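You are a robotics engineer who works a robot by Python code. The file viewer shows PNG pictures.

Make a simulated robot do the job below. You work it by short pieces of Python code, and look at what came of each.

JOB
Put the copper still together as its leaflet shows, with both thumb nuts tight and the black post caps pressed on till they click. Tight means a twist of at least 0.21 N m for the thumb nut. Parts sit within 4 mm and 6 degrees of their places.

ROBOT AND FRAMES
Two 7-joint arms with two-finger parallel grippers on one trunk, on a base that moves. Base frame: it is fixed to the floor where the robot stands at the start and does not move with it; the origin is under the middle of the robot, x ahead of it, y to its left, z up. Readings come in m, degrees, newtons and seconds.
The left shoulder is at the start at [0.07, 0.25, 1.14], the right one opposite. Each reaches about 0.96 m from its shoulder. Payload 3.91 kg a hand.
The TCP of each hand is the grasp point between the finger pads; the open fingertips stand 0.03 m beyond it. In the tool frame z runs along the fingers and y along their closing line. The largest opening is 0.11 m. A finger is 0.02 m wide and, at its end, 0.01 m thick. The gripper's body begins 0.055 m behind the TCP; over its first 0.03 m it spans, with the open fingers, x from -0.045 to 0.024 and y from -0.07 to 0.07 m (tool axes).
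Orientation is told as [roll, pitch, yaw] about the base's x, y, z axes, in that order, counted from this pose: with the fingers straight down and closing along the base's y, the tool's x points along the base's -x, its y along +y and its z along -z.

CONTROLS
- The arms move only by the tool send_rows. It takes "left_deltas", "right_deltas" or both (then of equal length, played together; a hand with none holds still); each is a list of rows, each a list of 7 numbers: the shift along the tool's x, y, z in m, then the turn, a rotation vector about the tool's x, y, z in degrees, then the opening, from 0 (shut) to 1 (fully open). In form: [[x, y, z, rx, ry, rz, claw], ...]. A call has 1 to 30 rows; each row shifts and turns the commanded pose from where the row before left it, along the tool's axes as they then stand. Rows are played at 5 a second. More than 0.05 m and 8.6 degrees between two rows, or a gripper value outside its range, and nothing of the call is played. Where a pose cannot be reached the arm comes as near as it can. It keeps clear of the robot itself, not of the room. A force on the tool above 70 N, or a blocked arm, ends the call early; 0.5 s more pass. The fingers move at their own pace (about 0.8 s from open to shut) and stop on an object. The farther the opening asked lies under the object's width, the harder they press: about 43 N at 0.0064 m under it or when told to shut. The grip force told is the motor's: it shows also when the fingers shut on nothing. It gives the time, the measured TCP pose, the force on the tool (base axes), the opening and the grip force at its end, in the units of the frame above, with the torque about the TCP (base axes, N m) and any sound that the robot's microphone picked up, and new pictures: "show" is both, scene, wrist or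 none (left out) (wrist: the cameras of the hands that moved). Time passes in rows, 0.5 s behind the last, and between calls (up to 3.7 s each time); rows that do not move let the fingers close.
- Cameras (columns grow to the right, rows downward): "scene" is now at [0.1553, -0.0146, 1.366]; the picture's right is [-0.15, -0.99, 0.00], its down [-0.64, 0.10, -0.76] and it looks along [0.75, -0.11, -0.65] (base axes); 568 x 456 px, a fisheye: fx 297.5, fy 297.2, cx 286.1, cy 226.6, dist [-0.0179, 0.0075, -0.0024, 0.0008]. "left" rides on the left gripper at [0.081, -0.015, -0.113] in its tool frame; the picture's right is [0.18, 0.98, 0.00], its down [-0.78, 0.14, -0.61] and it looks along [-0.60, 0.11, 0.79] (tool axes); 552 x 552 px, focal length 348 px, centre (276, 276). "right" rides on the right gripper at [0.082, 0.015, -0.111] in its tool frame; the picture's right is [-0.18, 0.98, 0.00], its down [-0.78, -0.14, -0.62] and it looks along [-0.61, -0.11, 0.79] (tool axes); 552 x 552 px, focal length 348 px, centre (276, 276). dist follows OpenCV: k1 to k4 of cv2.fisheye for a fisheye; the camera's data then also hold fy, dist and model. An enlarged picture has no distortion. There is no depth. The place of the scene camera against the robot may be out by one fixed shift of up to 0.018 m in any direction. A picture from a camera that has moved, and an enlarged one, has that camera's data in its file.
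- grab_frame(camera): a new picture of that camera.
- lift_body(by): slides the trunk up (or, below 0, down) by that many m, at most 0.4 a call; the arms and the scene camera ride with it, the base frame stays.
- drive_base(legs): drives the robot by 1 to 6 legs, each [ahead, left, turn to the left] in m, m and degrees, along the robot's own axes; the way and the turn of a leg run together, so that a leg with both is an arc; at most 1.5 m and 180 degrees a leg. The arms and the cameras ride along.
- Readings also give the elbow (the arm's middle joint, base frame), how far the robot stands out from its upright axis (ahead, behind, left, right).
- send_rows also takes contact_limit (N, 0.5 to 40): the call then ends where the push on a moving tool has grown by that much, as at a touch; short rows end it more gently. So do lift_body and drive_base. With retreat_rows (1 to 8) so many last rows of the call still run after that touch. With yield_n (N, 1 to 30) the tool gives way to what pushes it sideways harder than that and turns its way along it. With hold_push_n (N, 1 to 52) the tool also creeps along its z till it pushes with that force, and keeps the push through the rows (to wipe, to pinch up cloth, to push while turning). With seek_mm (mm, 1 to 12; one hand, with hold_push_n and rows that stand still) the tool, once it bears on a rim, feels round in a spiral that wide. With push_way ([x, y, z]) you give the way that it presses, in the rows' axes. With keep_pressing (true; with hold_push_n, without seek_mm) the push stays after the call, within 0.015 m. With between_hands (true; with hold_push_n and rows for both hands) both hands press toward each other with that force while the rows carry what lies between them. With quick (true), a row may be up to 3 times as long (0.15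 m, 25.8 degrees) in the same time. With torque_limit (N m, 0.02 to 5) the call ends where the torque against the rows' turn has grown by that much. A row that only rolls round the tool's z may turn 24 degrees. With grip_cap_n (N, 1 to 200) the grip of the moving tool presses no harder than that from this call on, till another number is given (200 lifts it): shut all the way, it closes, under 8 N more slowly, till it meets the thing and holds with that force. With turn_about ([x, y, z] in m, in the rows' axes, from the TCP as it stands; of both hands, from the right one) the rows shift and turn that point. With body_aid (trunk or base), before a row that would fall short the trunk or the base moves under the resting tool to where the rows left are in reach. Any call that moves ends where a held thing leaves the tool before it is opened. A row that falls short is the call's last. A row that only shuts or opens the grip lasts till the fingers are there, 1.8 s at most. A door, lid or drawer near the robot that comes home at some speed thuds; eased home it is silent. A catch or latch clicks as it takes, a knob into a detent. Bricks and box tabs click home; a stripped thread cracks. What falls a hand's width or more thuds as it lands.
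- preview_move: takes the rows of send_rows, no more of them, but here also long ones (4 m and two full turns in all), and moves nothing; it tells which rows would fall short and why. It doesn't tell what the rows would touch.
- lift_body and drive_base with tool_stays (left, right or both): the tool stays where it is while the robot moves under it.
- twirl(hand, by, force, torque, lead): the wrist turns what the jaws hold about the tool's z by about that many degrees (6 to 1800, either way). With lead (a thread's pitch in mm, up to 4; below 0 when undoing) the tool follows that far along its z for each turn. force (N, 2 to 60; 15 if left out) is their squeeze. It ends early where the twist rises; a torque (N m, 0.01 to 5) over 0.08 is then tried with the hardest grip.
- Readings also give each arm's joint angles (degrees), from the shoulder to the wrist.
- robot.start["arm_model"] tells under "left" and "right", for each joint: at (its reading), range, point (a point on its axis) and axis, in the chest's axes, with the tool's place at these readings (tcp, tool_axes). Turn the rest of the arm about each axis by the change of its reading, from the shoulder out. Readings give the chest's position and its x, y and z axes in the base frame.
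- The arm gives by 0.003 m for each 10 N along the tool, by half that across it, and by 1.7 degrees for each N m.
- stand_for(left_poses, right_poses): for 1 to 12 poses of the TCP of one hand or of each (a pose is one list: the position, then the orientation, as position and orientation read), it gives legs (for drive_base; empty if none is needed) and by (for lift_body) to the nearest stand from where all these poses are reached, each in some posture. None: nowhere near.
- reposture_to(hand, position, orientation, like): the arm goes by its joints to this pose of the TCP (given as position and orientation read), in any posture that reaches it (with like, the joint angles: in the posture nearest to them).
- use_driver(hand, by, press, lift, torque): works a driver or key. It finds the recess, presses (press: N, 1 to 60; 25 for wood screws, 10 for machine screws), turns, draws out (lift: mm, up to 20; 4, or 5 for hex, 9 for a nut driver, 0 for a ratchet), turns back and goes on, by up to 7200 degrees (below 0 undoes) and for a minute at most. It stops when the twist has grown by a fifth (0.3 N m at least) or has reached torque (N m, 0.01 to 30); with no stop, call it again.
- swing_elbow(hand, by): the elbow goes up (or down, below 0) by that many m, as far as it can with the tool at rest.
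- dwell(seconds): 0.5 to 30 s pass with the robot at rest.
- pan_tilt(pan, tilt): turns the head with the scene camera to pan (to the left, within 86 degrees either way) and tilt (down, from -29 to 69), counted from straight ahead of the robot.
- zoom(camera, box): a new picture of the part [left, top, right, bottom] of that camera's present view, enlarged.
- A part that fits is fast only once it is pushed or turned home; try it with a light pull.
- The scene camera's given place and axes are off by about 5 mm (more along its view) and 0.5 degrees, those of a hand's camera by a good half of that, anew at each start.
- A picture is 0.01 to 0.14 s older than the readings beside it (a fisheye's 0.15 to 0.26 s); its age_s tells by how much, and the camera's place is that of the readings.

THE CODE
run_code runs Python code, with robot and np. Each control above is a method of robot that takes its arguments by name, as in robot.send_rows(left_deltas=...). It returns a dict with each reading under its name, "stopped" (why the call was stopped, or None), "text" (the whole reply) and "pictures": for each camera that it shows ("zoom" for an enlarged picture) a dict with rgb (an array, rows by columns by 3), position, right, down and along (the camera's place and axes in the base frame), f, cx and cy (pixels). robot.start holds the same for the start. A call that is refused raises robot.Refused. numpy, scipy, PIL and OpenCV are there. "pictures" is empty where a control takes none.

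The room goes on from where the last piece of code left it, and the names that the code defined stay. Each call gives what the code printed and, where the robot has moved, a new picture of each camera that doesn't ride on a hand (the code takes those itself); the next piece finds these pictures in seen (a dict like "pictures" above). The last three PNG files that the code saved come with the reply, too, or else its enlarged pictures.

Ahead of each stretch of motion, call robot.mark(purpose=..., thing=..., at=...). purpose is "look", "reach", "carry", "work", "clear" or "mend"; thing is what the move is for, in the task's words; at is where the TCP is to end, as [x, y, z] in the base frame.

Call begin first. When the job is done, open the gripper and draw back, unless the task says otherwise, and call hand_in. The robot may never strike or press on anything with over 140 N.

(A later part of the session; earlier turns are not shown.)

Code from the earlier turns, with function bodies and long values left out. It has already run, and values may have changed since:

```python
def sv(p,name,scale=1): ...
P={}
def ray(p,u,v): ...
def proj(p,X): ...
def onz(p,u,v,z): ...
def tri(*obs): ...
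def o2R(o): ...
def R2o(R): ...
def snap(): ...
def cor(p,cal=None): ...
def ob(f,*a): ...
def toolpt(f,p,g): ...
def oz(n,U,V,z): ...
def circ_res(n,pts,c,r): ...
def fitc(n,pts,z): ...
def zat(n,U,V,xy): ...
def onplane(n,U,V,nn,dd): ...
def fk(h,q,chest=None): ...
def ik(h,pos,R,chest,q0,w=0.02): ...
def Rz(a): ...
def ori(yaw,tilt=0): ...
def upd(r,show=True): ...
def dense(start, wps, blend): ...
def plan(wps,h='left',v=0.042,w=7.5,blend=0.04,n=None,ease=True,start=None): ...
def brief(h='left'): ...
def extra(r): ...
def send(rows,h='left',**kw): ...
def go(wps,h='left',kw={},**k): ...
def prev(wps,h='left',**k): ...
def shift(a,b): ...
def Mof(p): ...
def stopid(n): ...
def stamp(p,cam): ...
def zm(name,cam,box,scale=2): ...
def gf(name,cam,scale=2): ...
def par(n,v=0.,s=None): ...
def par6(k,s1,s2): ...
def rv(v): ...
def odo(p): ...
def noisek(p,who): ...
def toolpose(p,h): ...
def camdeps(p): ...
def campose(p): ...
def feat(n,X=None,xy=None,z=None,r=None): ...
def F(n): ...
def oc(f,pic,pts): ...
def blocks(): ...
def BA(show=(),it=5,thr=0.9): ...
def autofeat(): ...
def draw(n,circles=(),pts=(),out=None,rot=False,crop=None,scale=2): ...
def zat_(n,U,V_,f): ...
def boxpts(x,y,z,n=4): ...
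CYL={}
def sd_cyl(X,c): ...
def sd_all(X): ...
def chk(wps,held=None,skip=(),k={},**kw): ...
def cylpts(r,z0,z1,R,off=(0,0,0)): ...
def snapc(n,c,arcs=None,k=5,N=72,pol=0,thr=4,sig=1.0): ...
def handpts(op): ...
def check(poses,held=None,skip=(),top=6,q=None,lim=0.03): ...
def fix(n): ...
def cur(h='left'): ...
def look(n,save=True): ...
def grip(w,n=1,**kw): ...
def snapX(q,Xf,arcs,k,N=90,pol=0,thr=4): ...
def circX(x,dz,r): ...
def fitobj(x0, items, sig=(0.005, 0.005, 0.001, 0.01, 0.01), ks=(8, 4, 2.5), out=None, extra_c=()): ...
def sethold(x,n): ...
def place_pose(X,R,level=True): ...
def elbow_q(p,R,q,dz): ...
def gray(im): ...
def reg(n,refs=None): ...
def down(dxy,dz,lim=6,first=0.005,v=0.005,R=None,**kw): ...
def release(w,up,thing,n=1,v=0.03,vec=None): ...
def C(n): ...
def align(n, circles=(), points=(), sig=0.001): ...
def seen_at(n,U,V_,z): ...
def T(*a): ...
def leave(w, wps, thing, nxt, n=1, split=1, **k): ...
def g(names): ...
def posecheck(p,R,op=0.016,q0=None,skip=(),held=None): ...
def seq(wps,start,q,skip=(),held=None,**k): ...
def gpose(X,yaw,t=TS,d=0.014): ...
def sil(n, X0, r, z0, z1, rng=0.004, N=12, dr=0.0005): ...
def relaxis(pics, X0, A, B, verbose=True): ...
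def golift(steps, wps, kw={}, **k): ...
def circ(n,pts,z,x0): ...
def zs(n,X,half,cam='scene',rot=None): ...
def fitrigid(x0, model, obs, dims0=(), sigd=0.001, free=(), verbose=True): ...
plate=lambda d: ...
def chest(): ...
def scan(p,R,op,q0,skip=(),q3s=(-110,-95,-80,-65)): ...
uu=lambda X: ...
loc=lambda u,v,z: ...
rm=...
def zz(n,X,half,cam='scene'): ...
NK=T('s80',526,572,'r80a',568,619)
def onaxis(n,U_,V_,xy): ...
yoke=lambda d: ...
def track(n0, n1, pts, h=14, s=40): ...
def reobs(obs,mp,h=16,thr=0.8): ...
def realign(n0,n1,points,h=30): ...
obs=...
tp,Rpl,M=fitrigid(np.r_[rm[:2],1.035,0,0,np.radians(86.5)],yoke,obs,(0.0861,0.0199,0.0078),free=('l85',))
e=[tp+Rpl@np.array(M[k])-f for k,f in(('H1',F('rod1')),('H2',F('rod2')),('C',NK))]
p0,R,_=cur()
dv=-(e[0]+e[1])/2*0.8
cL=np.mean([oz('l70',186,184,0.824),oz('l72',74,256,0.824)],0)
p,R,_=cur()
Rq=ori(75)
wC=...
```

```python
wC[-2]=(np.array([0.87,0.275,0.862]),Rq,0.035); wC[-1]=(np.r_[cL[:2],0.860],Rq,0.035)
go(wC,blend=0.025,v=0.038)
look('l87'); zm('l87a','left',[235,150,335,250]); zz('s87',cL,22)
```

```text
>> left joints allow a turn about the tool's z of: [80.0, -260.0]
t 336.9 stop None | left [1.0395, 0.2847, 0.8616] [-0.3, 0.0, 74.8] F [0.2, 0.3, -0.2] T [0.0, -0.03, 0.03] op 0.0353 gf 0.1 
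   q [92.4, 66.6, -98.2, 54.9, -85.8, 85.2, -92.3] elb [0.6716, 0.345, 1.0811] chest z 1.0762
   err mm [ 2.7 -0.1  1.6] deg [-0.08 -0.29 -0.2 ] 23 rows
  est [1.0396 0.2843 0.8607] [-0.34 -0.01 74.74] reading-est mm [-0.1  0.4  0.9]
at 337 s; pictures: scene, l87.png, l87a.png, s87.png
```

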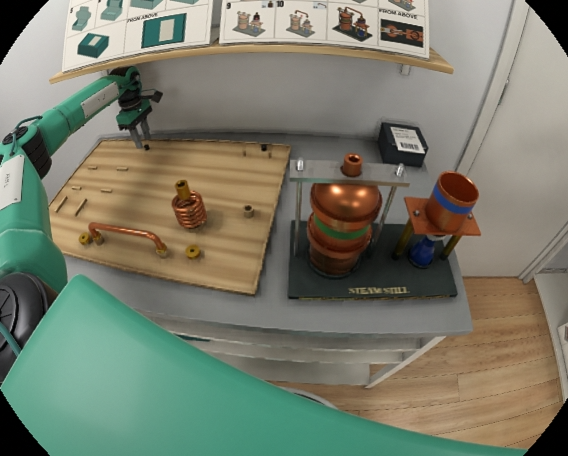

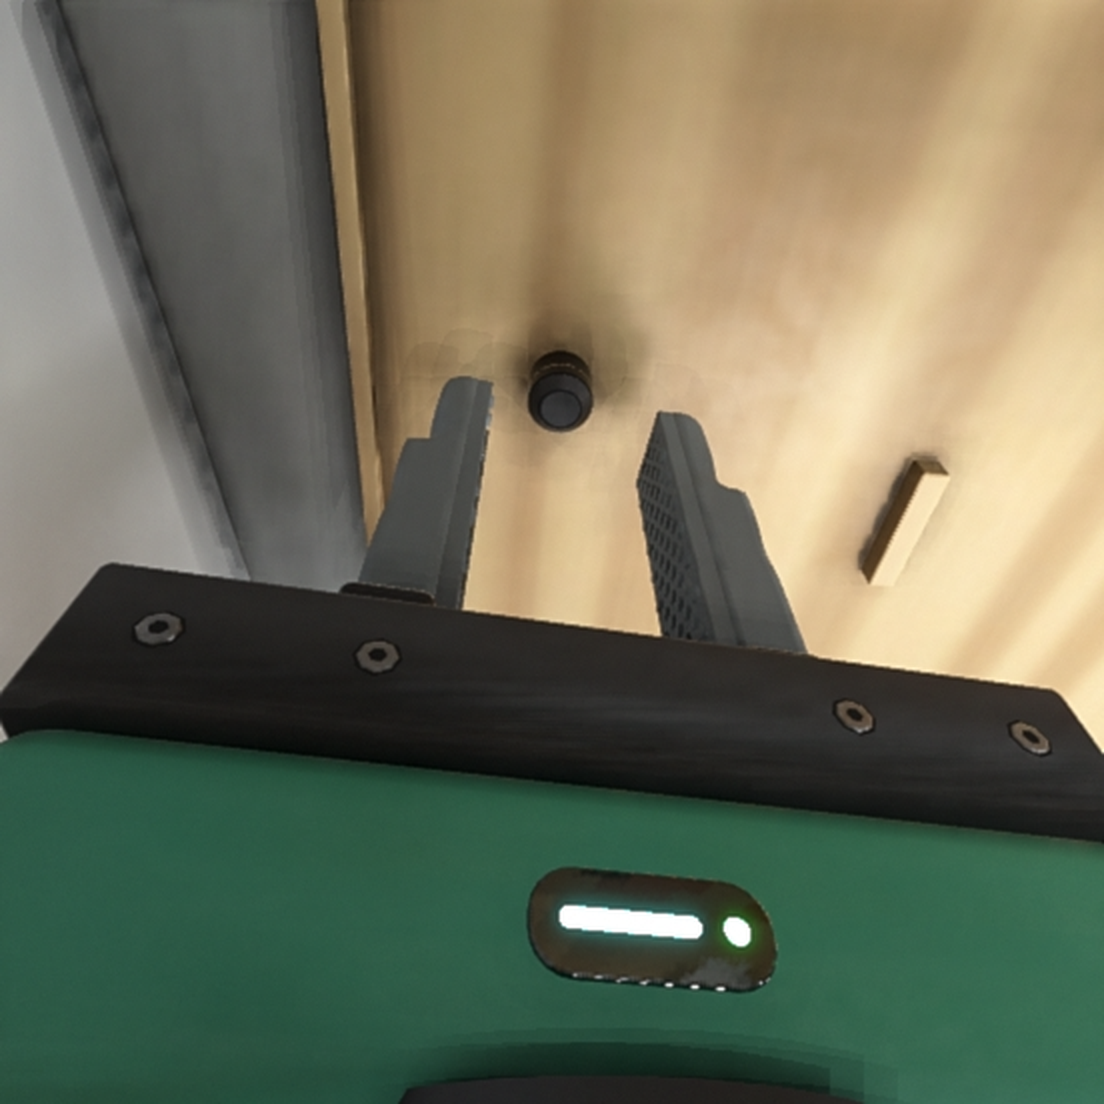

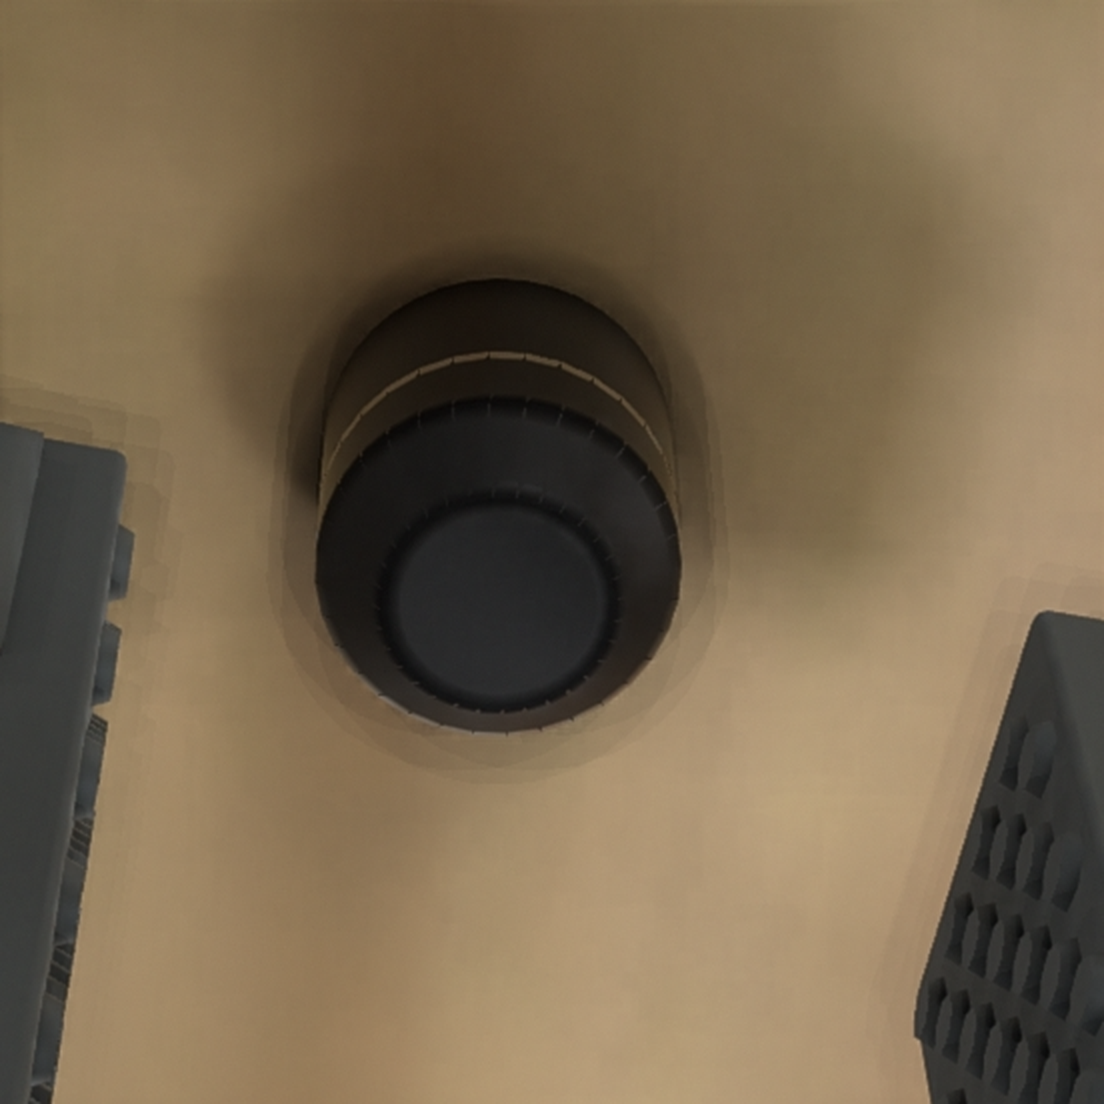

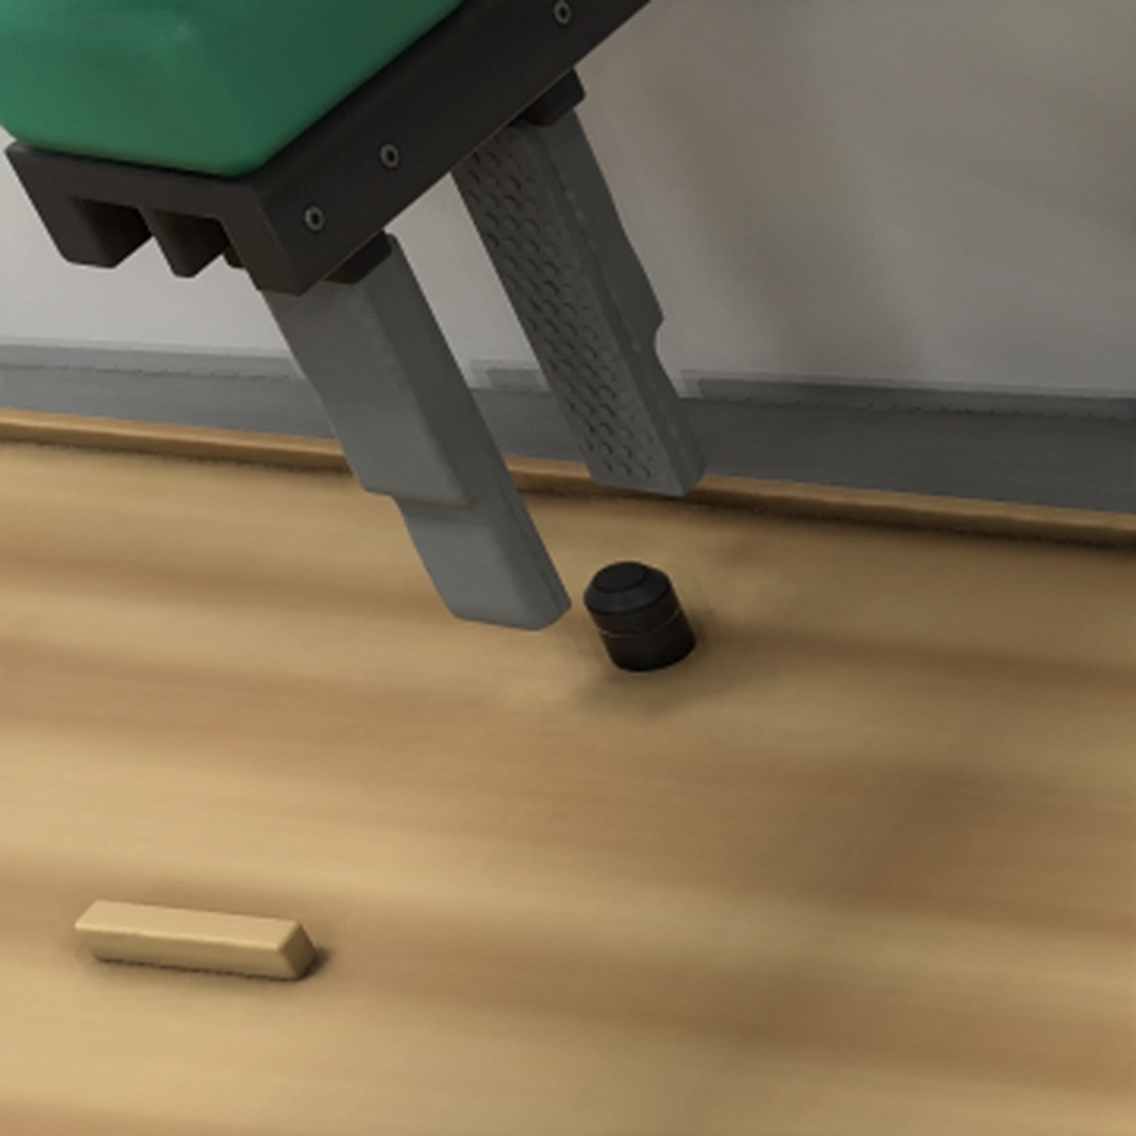

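```python
for z in(0.820,0.821,0.822): circ('l87a',[(316,565),(682,565),(498,396),(498,733)],z,[1.037,0.285,0.008])
print(oz('l87a',498,279,0.809),oz('l87a',499,603,0.824))
Xc_=seen_at('l87a',499,603,0.824)
p,R,_=cur(); tg=np.r_[Xc_[:2],0.8398]
go([(tg+[0,0,0.012],R,0.03),(tg,R,0.026)],v=0.005,blend=0.002,ease=False,kw=dict(contact_limit=3))
look('l88',False); zm('l88a','left',[235,170,335,270]); draw('l88a',pts=[Xc_,cur()[0]*[1,1,0]+[0,0,0.824]])
```

```text
circ l87a 0.82 [1.0412 0.2813 0.008 ] [-0. -0.  0.  0.]
  circ l87a 0.821 [1.0411 0.2808 0.0079] [-0. -0.  0.  0.]
  circ l87a 0.822 [1.0411 0.2803 0.0079] [-0. -0.  0.  0.]
[1.0406 0.2728 0.809 ] [1.0411 0.2808 0.824 ]
  seen [1.0411 0.2808 0.824 ] from tcp mm [  1.5  -3.5 -36.7]
   >> left joints allow a turn about the tool's z of: [80.0, -260.0]
t 338.6 stop None | left [1.0406, 0.28, 0.8407] [0.0, 0.0, 74.9] F [0.6, 0.4, 0.4] T [-0.02, 0.01, -0.01] op 0.0259 gf 0.0 
   q [90.1, 65.9, -98.2, 54.2, -85.2, 83.2, -92.3] elb [0.674, 0.345, 1.075] chest z 1.0762
   err mm [-0.5 -0.8  0.9] deg [0.08 0.33 0.16] 5 rows
  est [1.0421 0.28   0.8406] [-0.02 -0.12 74.72] reading-est mm [-1.5 -0.   0.1]
at 339 s; pictures: scene, l88a.png
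```

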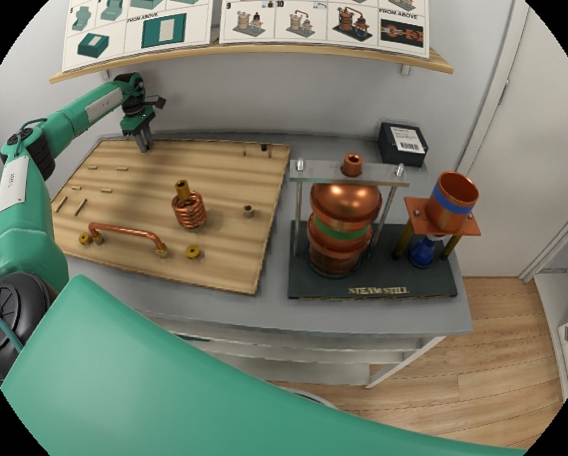

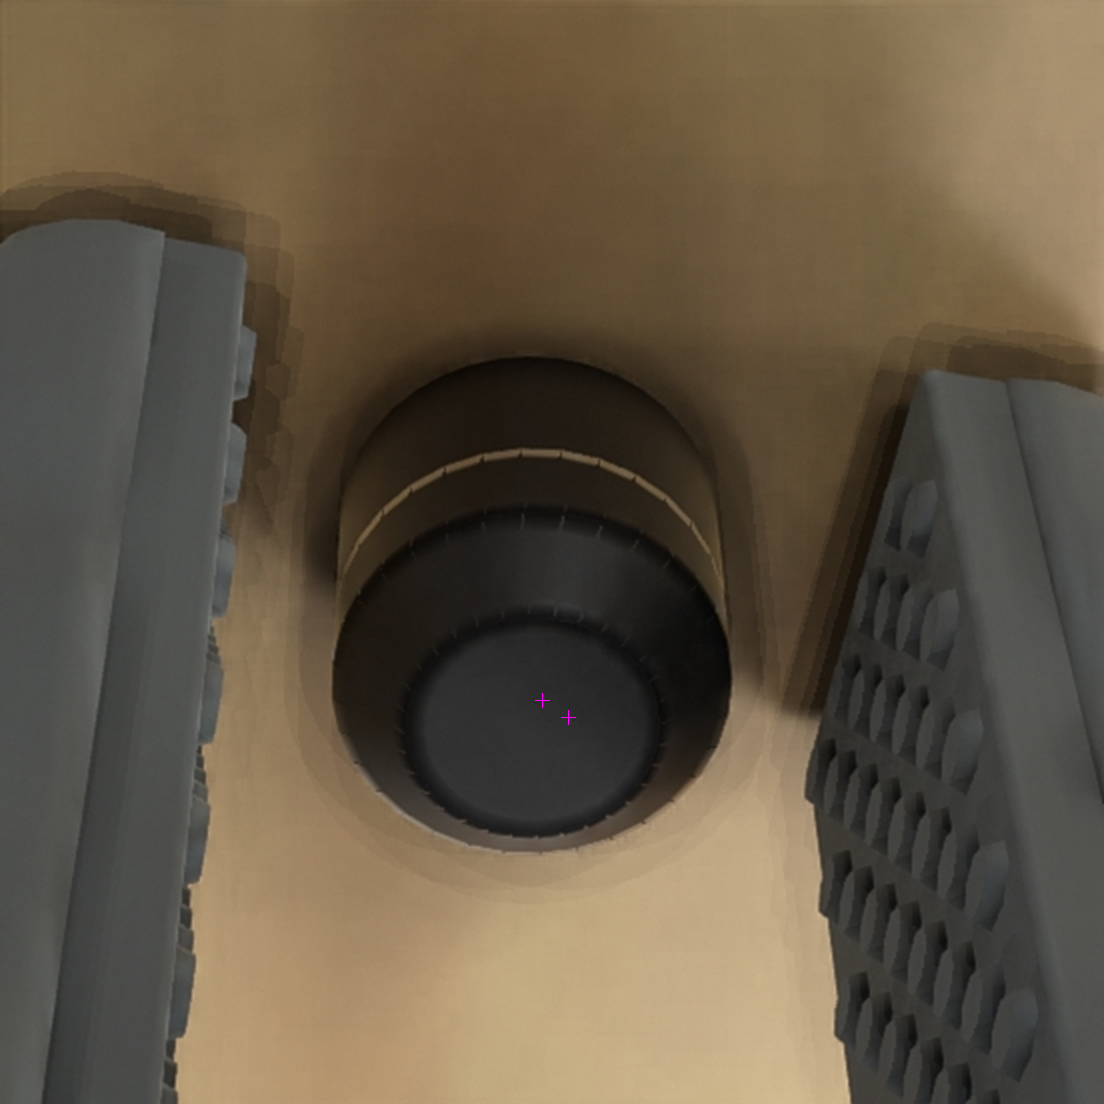

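```python
send([[0,0,0,0,0,0,0]],grip_cap_n=45)
look('l89',False); zm('l89a','left',[235,170,335,270])
p,R,_=cur(); Rc2=ori(86.5); hov=F('post2')+[0,0,0.0315+0.007]
wD=[(np.array([0.86,0.25,0.86]),R),(np.array([0.81,0.15,0.98]),R),(np.array([0.77,-0.15,1.08]),Rc2),(np.array([0.70,-0.44,1.08]),Rc2),(hov+[0.005,-0.004,0.06],Rc2),(hov,Rc2)]
rows,poses=plan(wD,start=(p+[-0.002,0,0.017],R,0.016),blend=0.025); check([(p,R,0.016)]+poses+[(hov-[0,0,0.012],Rc2,0.024)],skip=('board','plate','post2','spB'),lim=0.04); print(robot.preview_move(left_deltas=[[*map(float,R.T@[-0.002,0,0.017]),0,0,0,0]]+rows[:29])['text'],len(rows))
```

```text
>> left joints allow a turn about the tool's z of: [80.0, -260.0]
t 339.2 stop None | left [1.0406, 0.2805, 0.8407] [-0.5, -0.1, 74.9] F [0.1, -0.1, 0.2] T [0.02, 0.01, -0.03] op 0.0148 gf 42.9 
   q [90.1, 66.2, -98.2, 54.7, -85.3, 82.8, -92.1] elb [0.6722, 0.3461, 1.0756] chest z 1.0763
  est [1.0412 0.2808 0.8398] [-0.44 -0.14 74.73] reading-est mm [-0.6 -0.3  0.9]
  clear: [(('finger', 'cup'), 8, 28), (('body', 'wall'), 8, 0), (('body', 'cup'), 15, 29), (('forearm', 'shelf'), 23, 1), (('wrist', 'shelf'), 24, 3), (('wrist', 'wall'), 31, 0)] ik err 0.0 q [102.  -4. -92.  75. -77.  90.  10.] elb [ 0.69 -0.11  1.16]
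every row is in reach 28
at 339 s; pictures: scene, l89a.png
```

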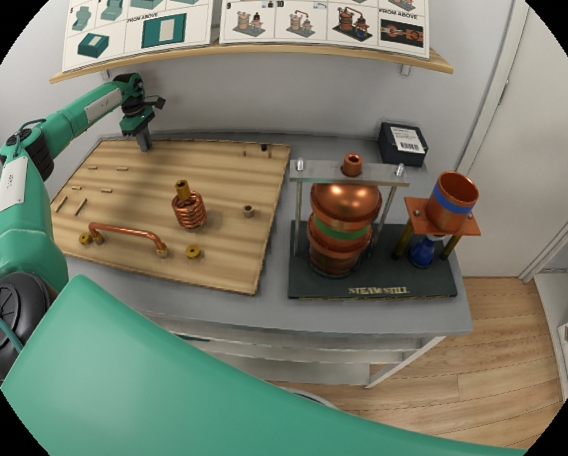

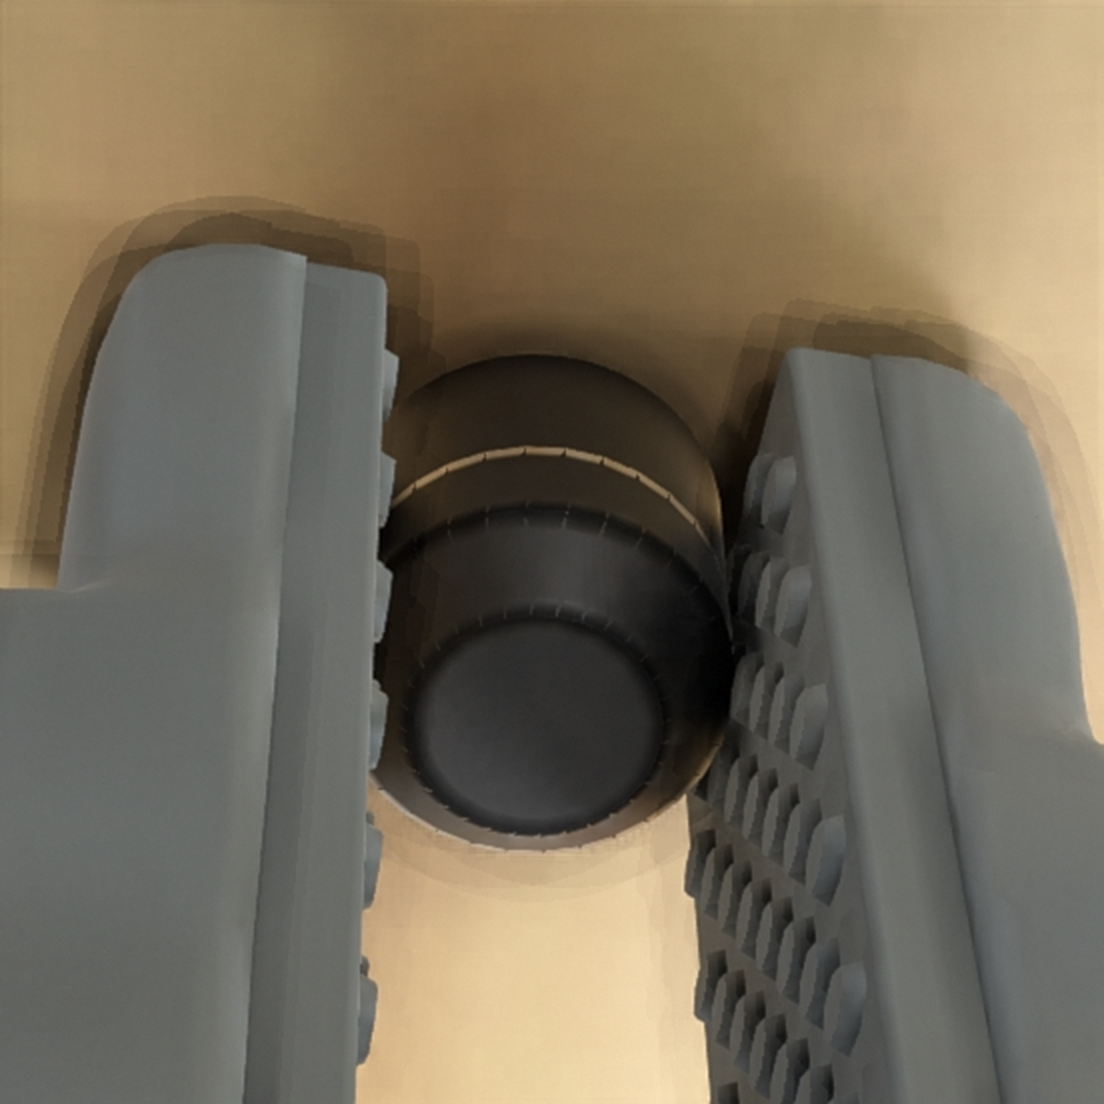

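```python
t_,R_=toolpose(P['l89'],'left'); hcap=R_.T@(oz('l89a',536,719,0.824)-t_); print(hcap*1e3)
robot.mark(purpose='carry',thing='black post cap',at=(F('post2')+[0,0,0.026]).tolist())
wD[-2]=(hov+[0.003,-0.010,0.055],Rc2); wD[-3]=(np.array([0.69,-0.46,1.08]),Rc2)
golift([[0,0,0.006],[-0.002,0,0.011]],wD,blend=0.025)
look('l90',False); zm('l90a','left',[235,150,335,250]); zz('s90',F('post2'),20); zz('r90',F('post2')+[0,0,0.008],46,'right')
```

```text
[-0.3517 -0.194  15.7891]
   >> left joints allow a turn about the tool's z of: [180.0, -180.0]
t 346.2 stop None | left [0.6286, -0.4721, 0.9918] [0.1, 0.2, 86.6] F [0.5, 0.3, 0.8] T [0.04, 0.02, 0.03] op 0.0148 gf 42.6 
   q [104.0, -3.0, -91.7, 75.4, -75.8, 90.8, 9.9] elb [0.6923, -0.1026, 1.1728] chest z 1.0765
   err mm [2.  0.6 4.2] 30 rows
  est [ 0.6295 -0.4734  0.9923] [ 0.17  0.16 86.54] reading-est mm [-0.9  1.3 -0.5]
at 346 s; pictures: scene, l90a.png, s90.png, r90.png
```

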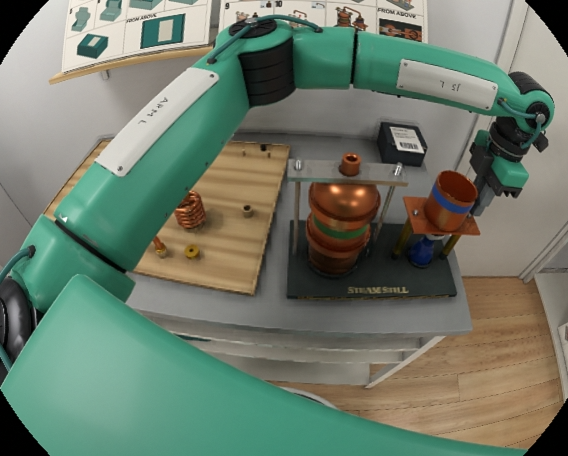

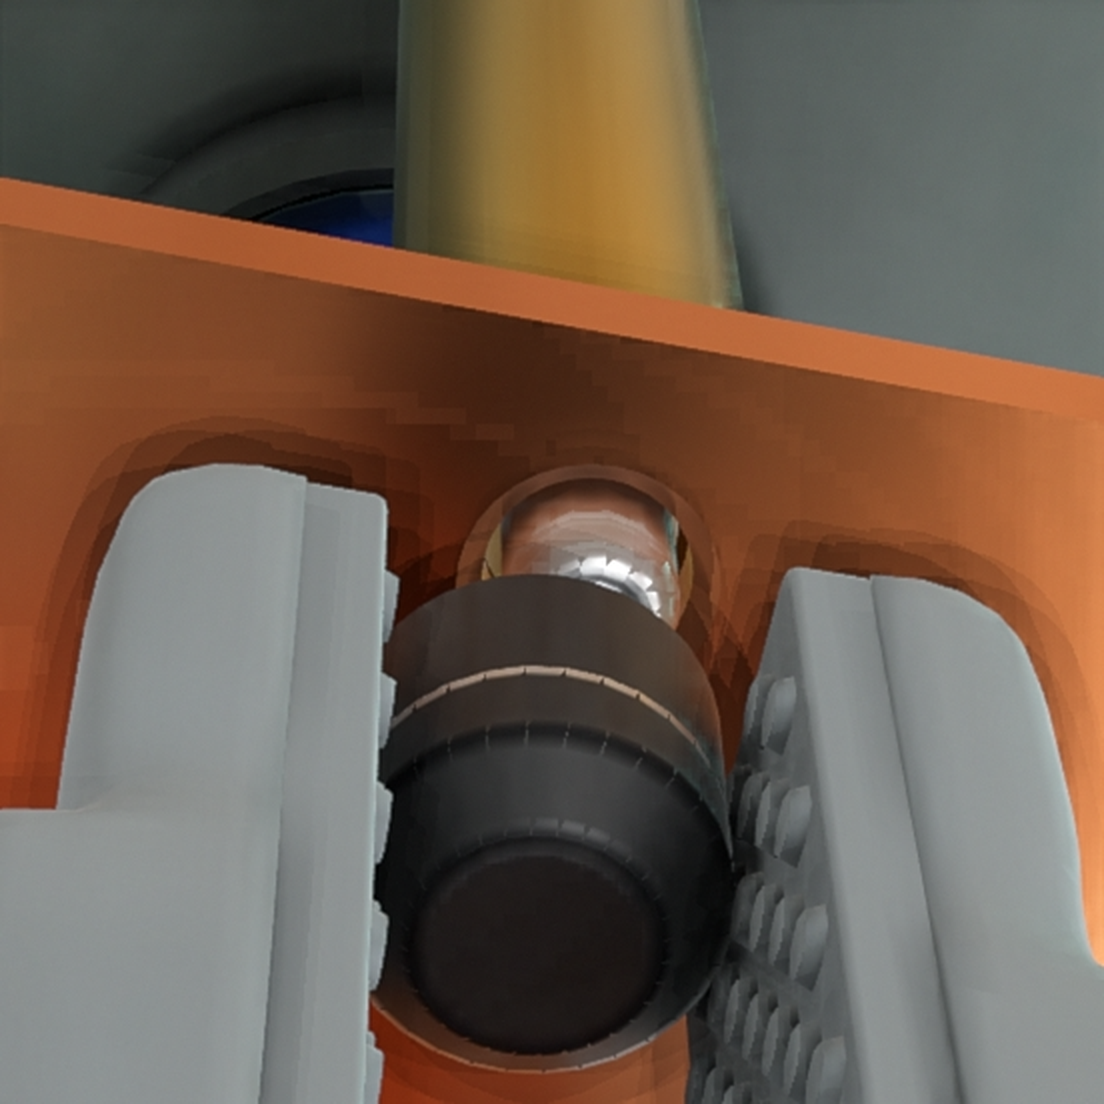

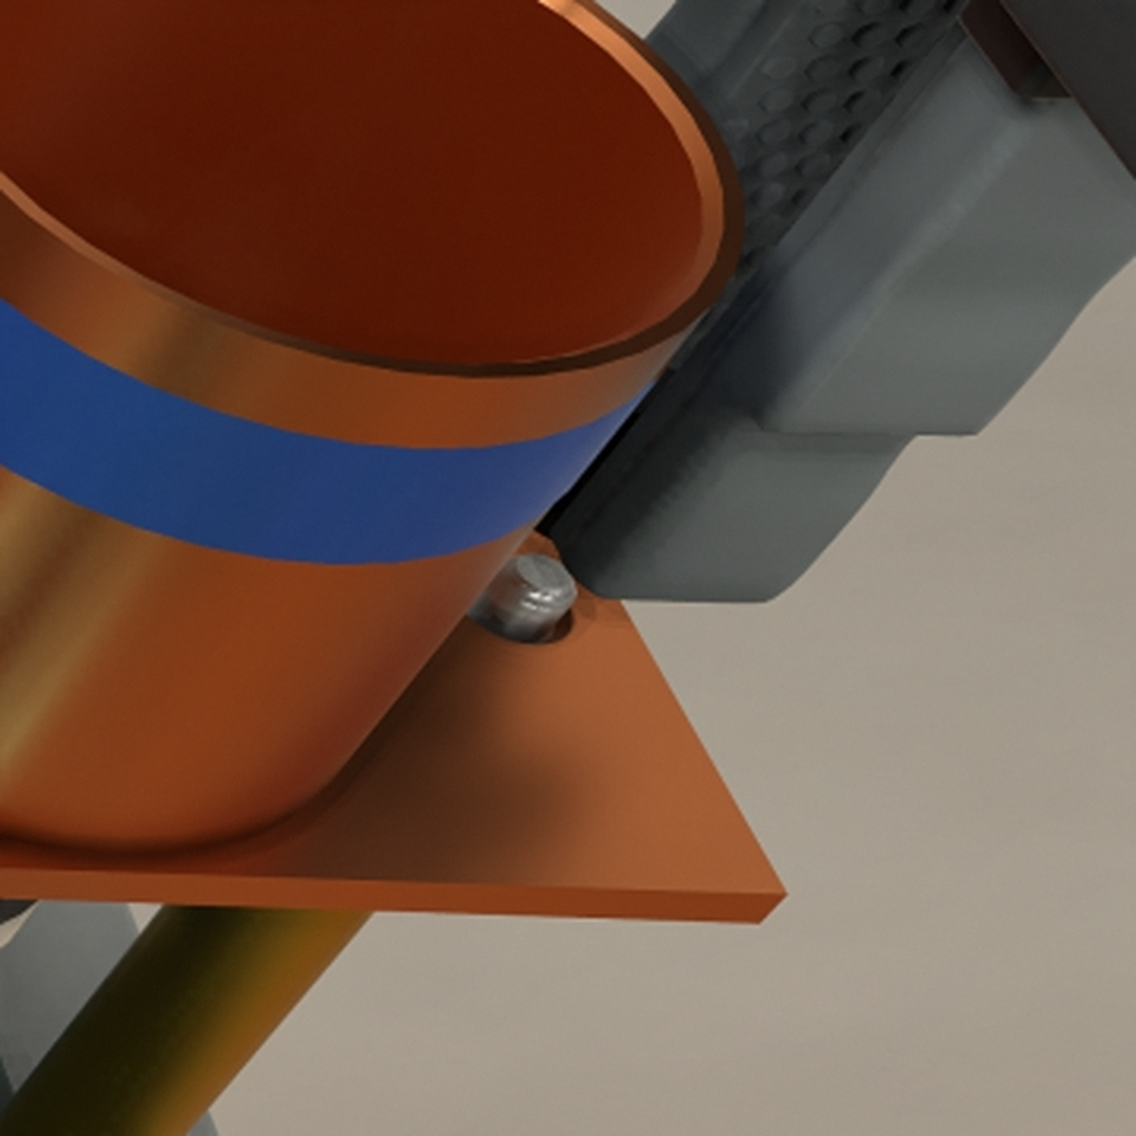

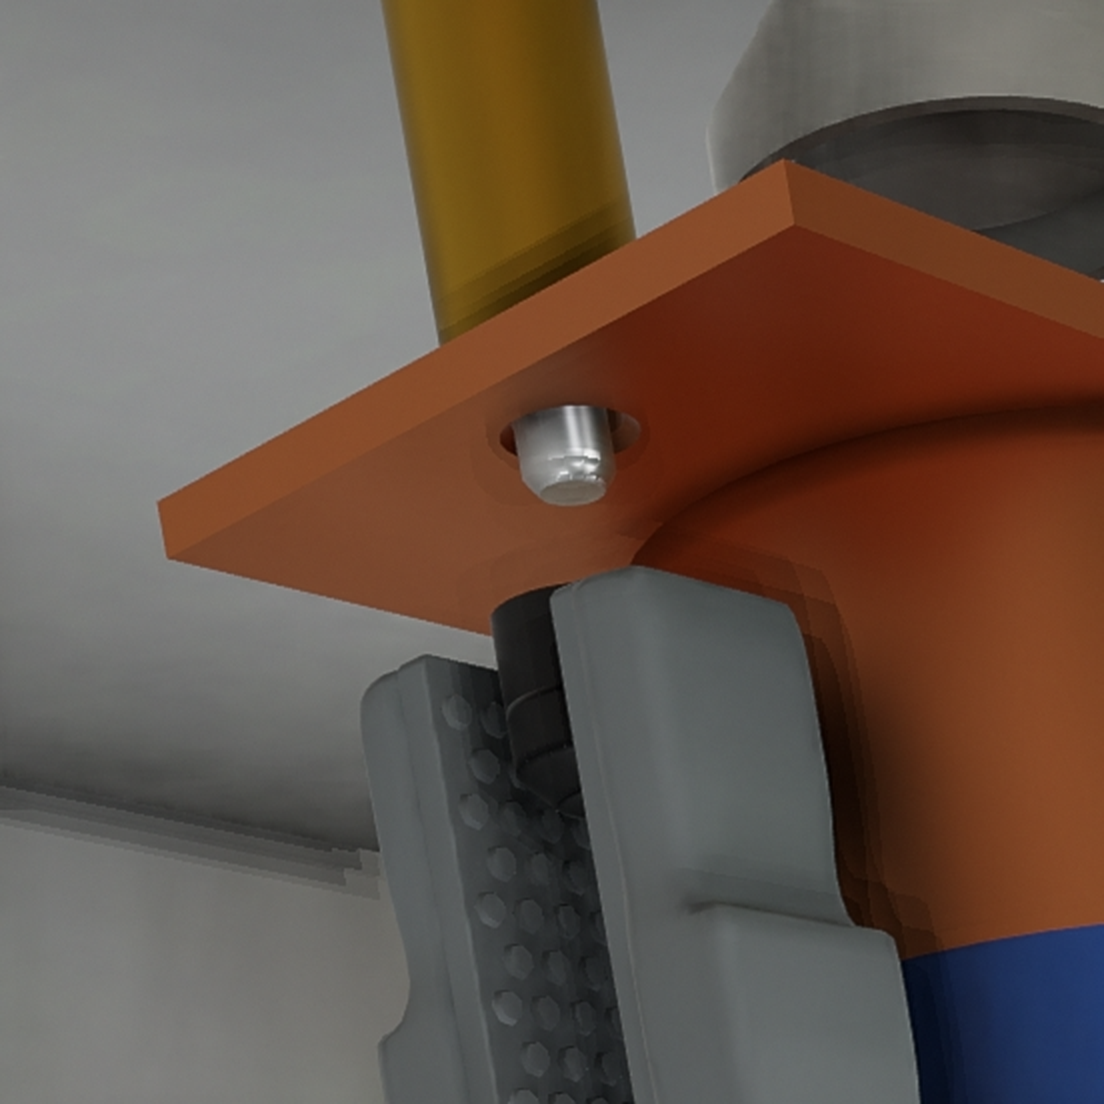

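```python
P2=F('post2')
align('r90',points=[('post2',573,492)],sig=0.003)
align('l90a',circles=[(np.r_[P2[:2],0.9445,0.004],[(503,545),(680,545),(590,478)]),(np.r_[P2,0.0028],[(603,582)])],sig=0.003)
t_,R_=toolpose(P['l90'],'left')
x0=t_+R_@hcap+[0,0,-0.015]
xc_=fitobj(x0,[('l90a',0,0.0079,[(533,574),(660,625),(420,612)],'pts'),('l90a',0.012,0.0079,[(734,895),(536,1071),(536,726)],'pts'),('r90',0,0.0079,[(492,612),(550,588)],'pts'),('r90',0.008,0.0079,[(506,718),(555,687)],'pts')],sig=(0.005,0.005,0.005,0.002,0.002),extra_c=[np.r_[P2,0.0028],np.r_[P2[:2],0.9445,0.004]])
print((xc_[:3]-P2)*1e3, (x0+P['l90a']['dt']-P2)*1e3)
```

```text
align r90 [-0.6  0.  -1.2] rms 0.02
  align l90a [-0.3  2.6 -3.6] rms 6.77
  fit [ 0.6294 -0.4708  0.9585] tilt [-0.01 -0.  ] sd [0.1 0.1 0.2] [0.1 0.1] n [3, 3, 2, 2] rms 1.79
[2.7544 1.8824 9.3811] [2.6434 2.07   8.7779]
at 346 s; pictures: l90a.png, r90.png
```

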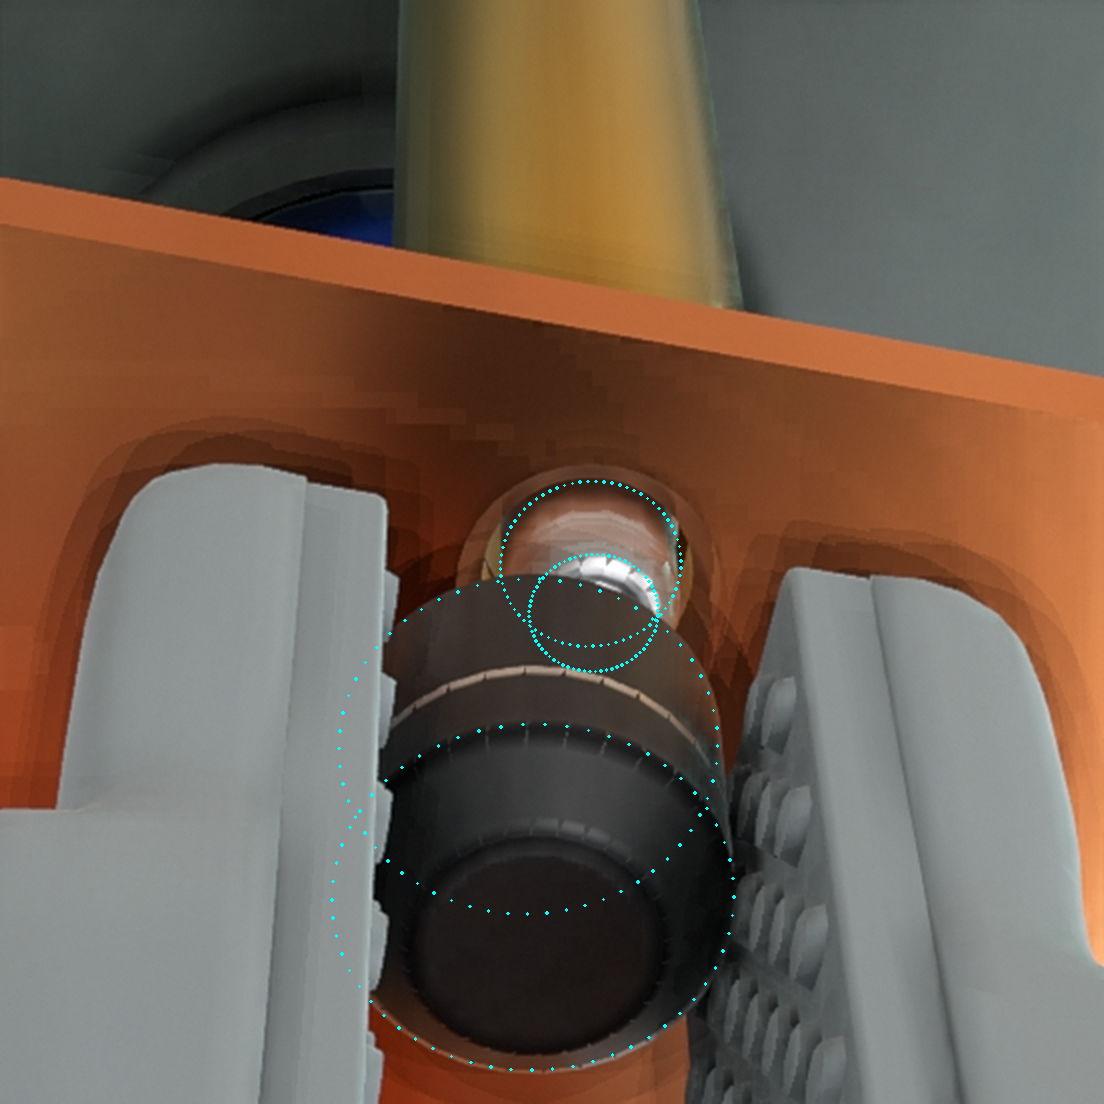

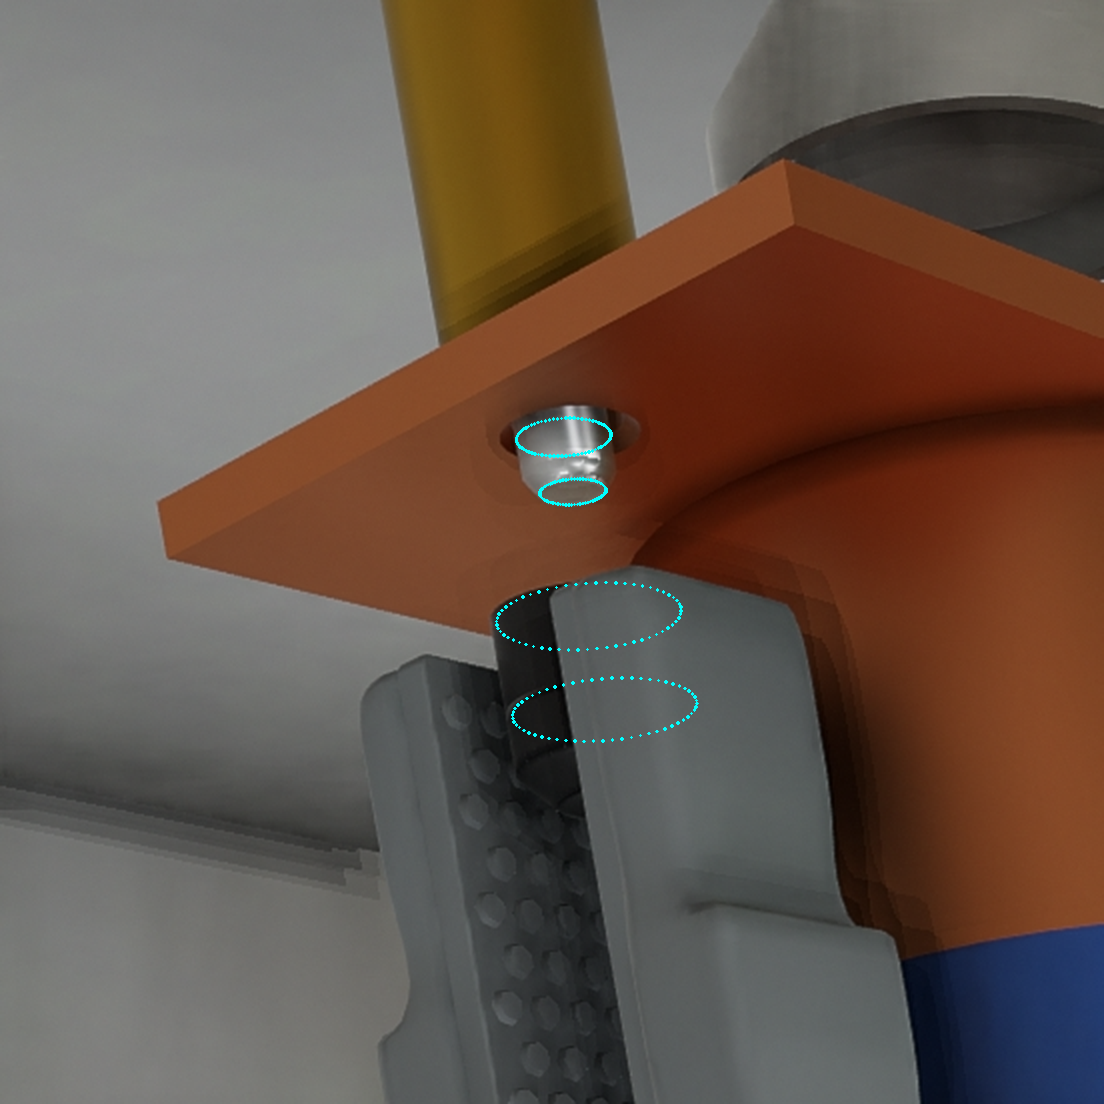

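```python
p,R,_=cur()
go([(p+[-0.0027,-0.0010,-0.0062],R)],v=0.004,ease=False,kw=dict(contact_limit=4))
look('l91',False); zm('l91a','left',[235,150,335,250]); zz('r91',F('post2')+[0,0,0.008],46,'right')
```

```text
>> left joints allow a turn about the tool's z of: [180.0, -180.0]
t 347.0 stop None | left [0.6272, -0.4732, 0.9872] [0.1, 0.2, 86.6] F [-0.3, 0.7, 0.1] T [0.01, -0.02, 0.02] op 0.0148 gf 42.8 
   q [103.5, -3.1, -92.0, 75.8, -76.2, 90.3, 10.2] elb [0.6944, -0.1053, 1.1673] chest z 1.0765
   err mm [0.4 1.2 1.1] deg [-0.05 -0.07  0.06] 2 rows
  est [ 0.6259 -0.4736  0.9849] [ 0.24  0.3  86.64] reading-est mm [1.3 0.4 2.3]
at 347 s; pictures: scene, l91a.png, r91.png
```

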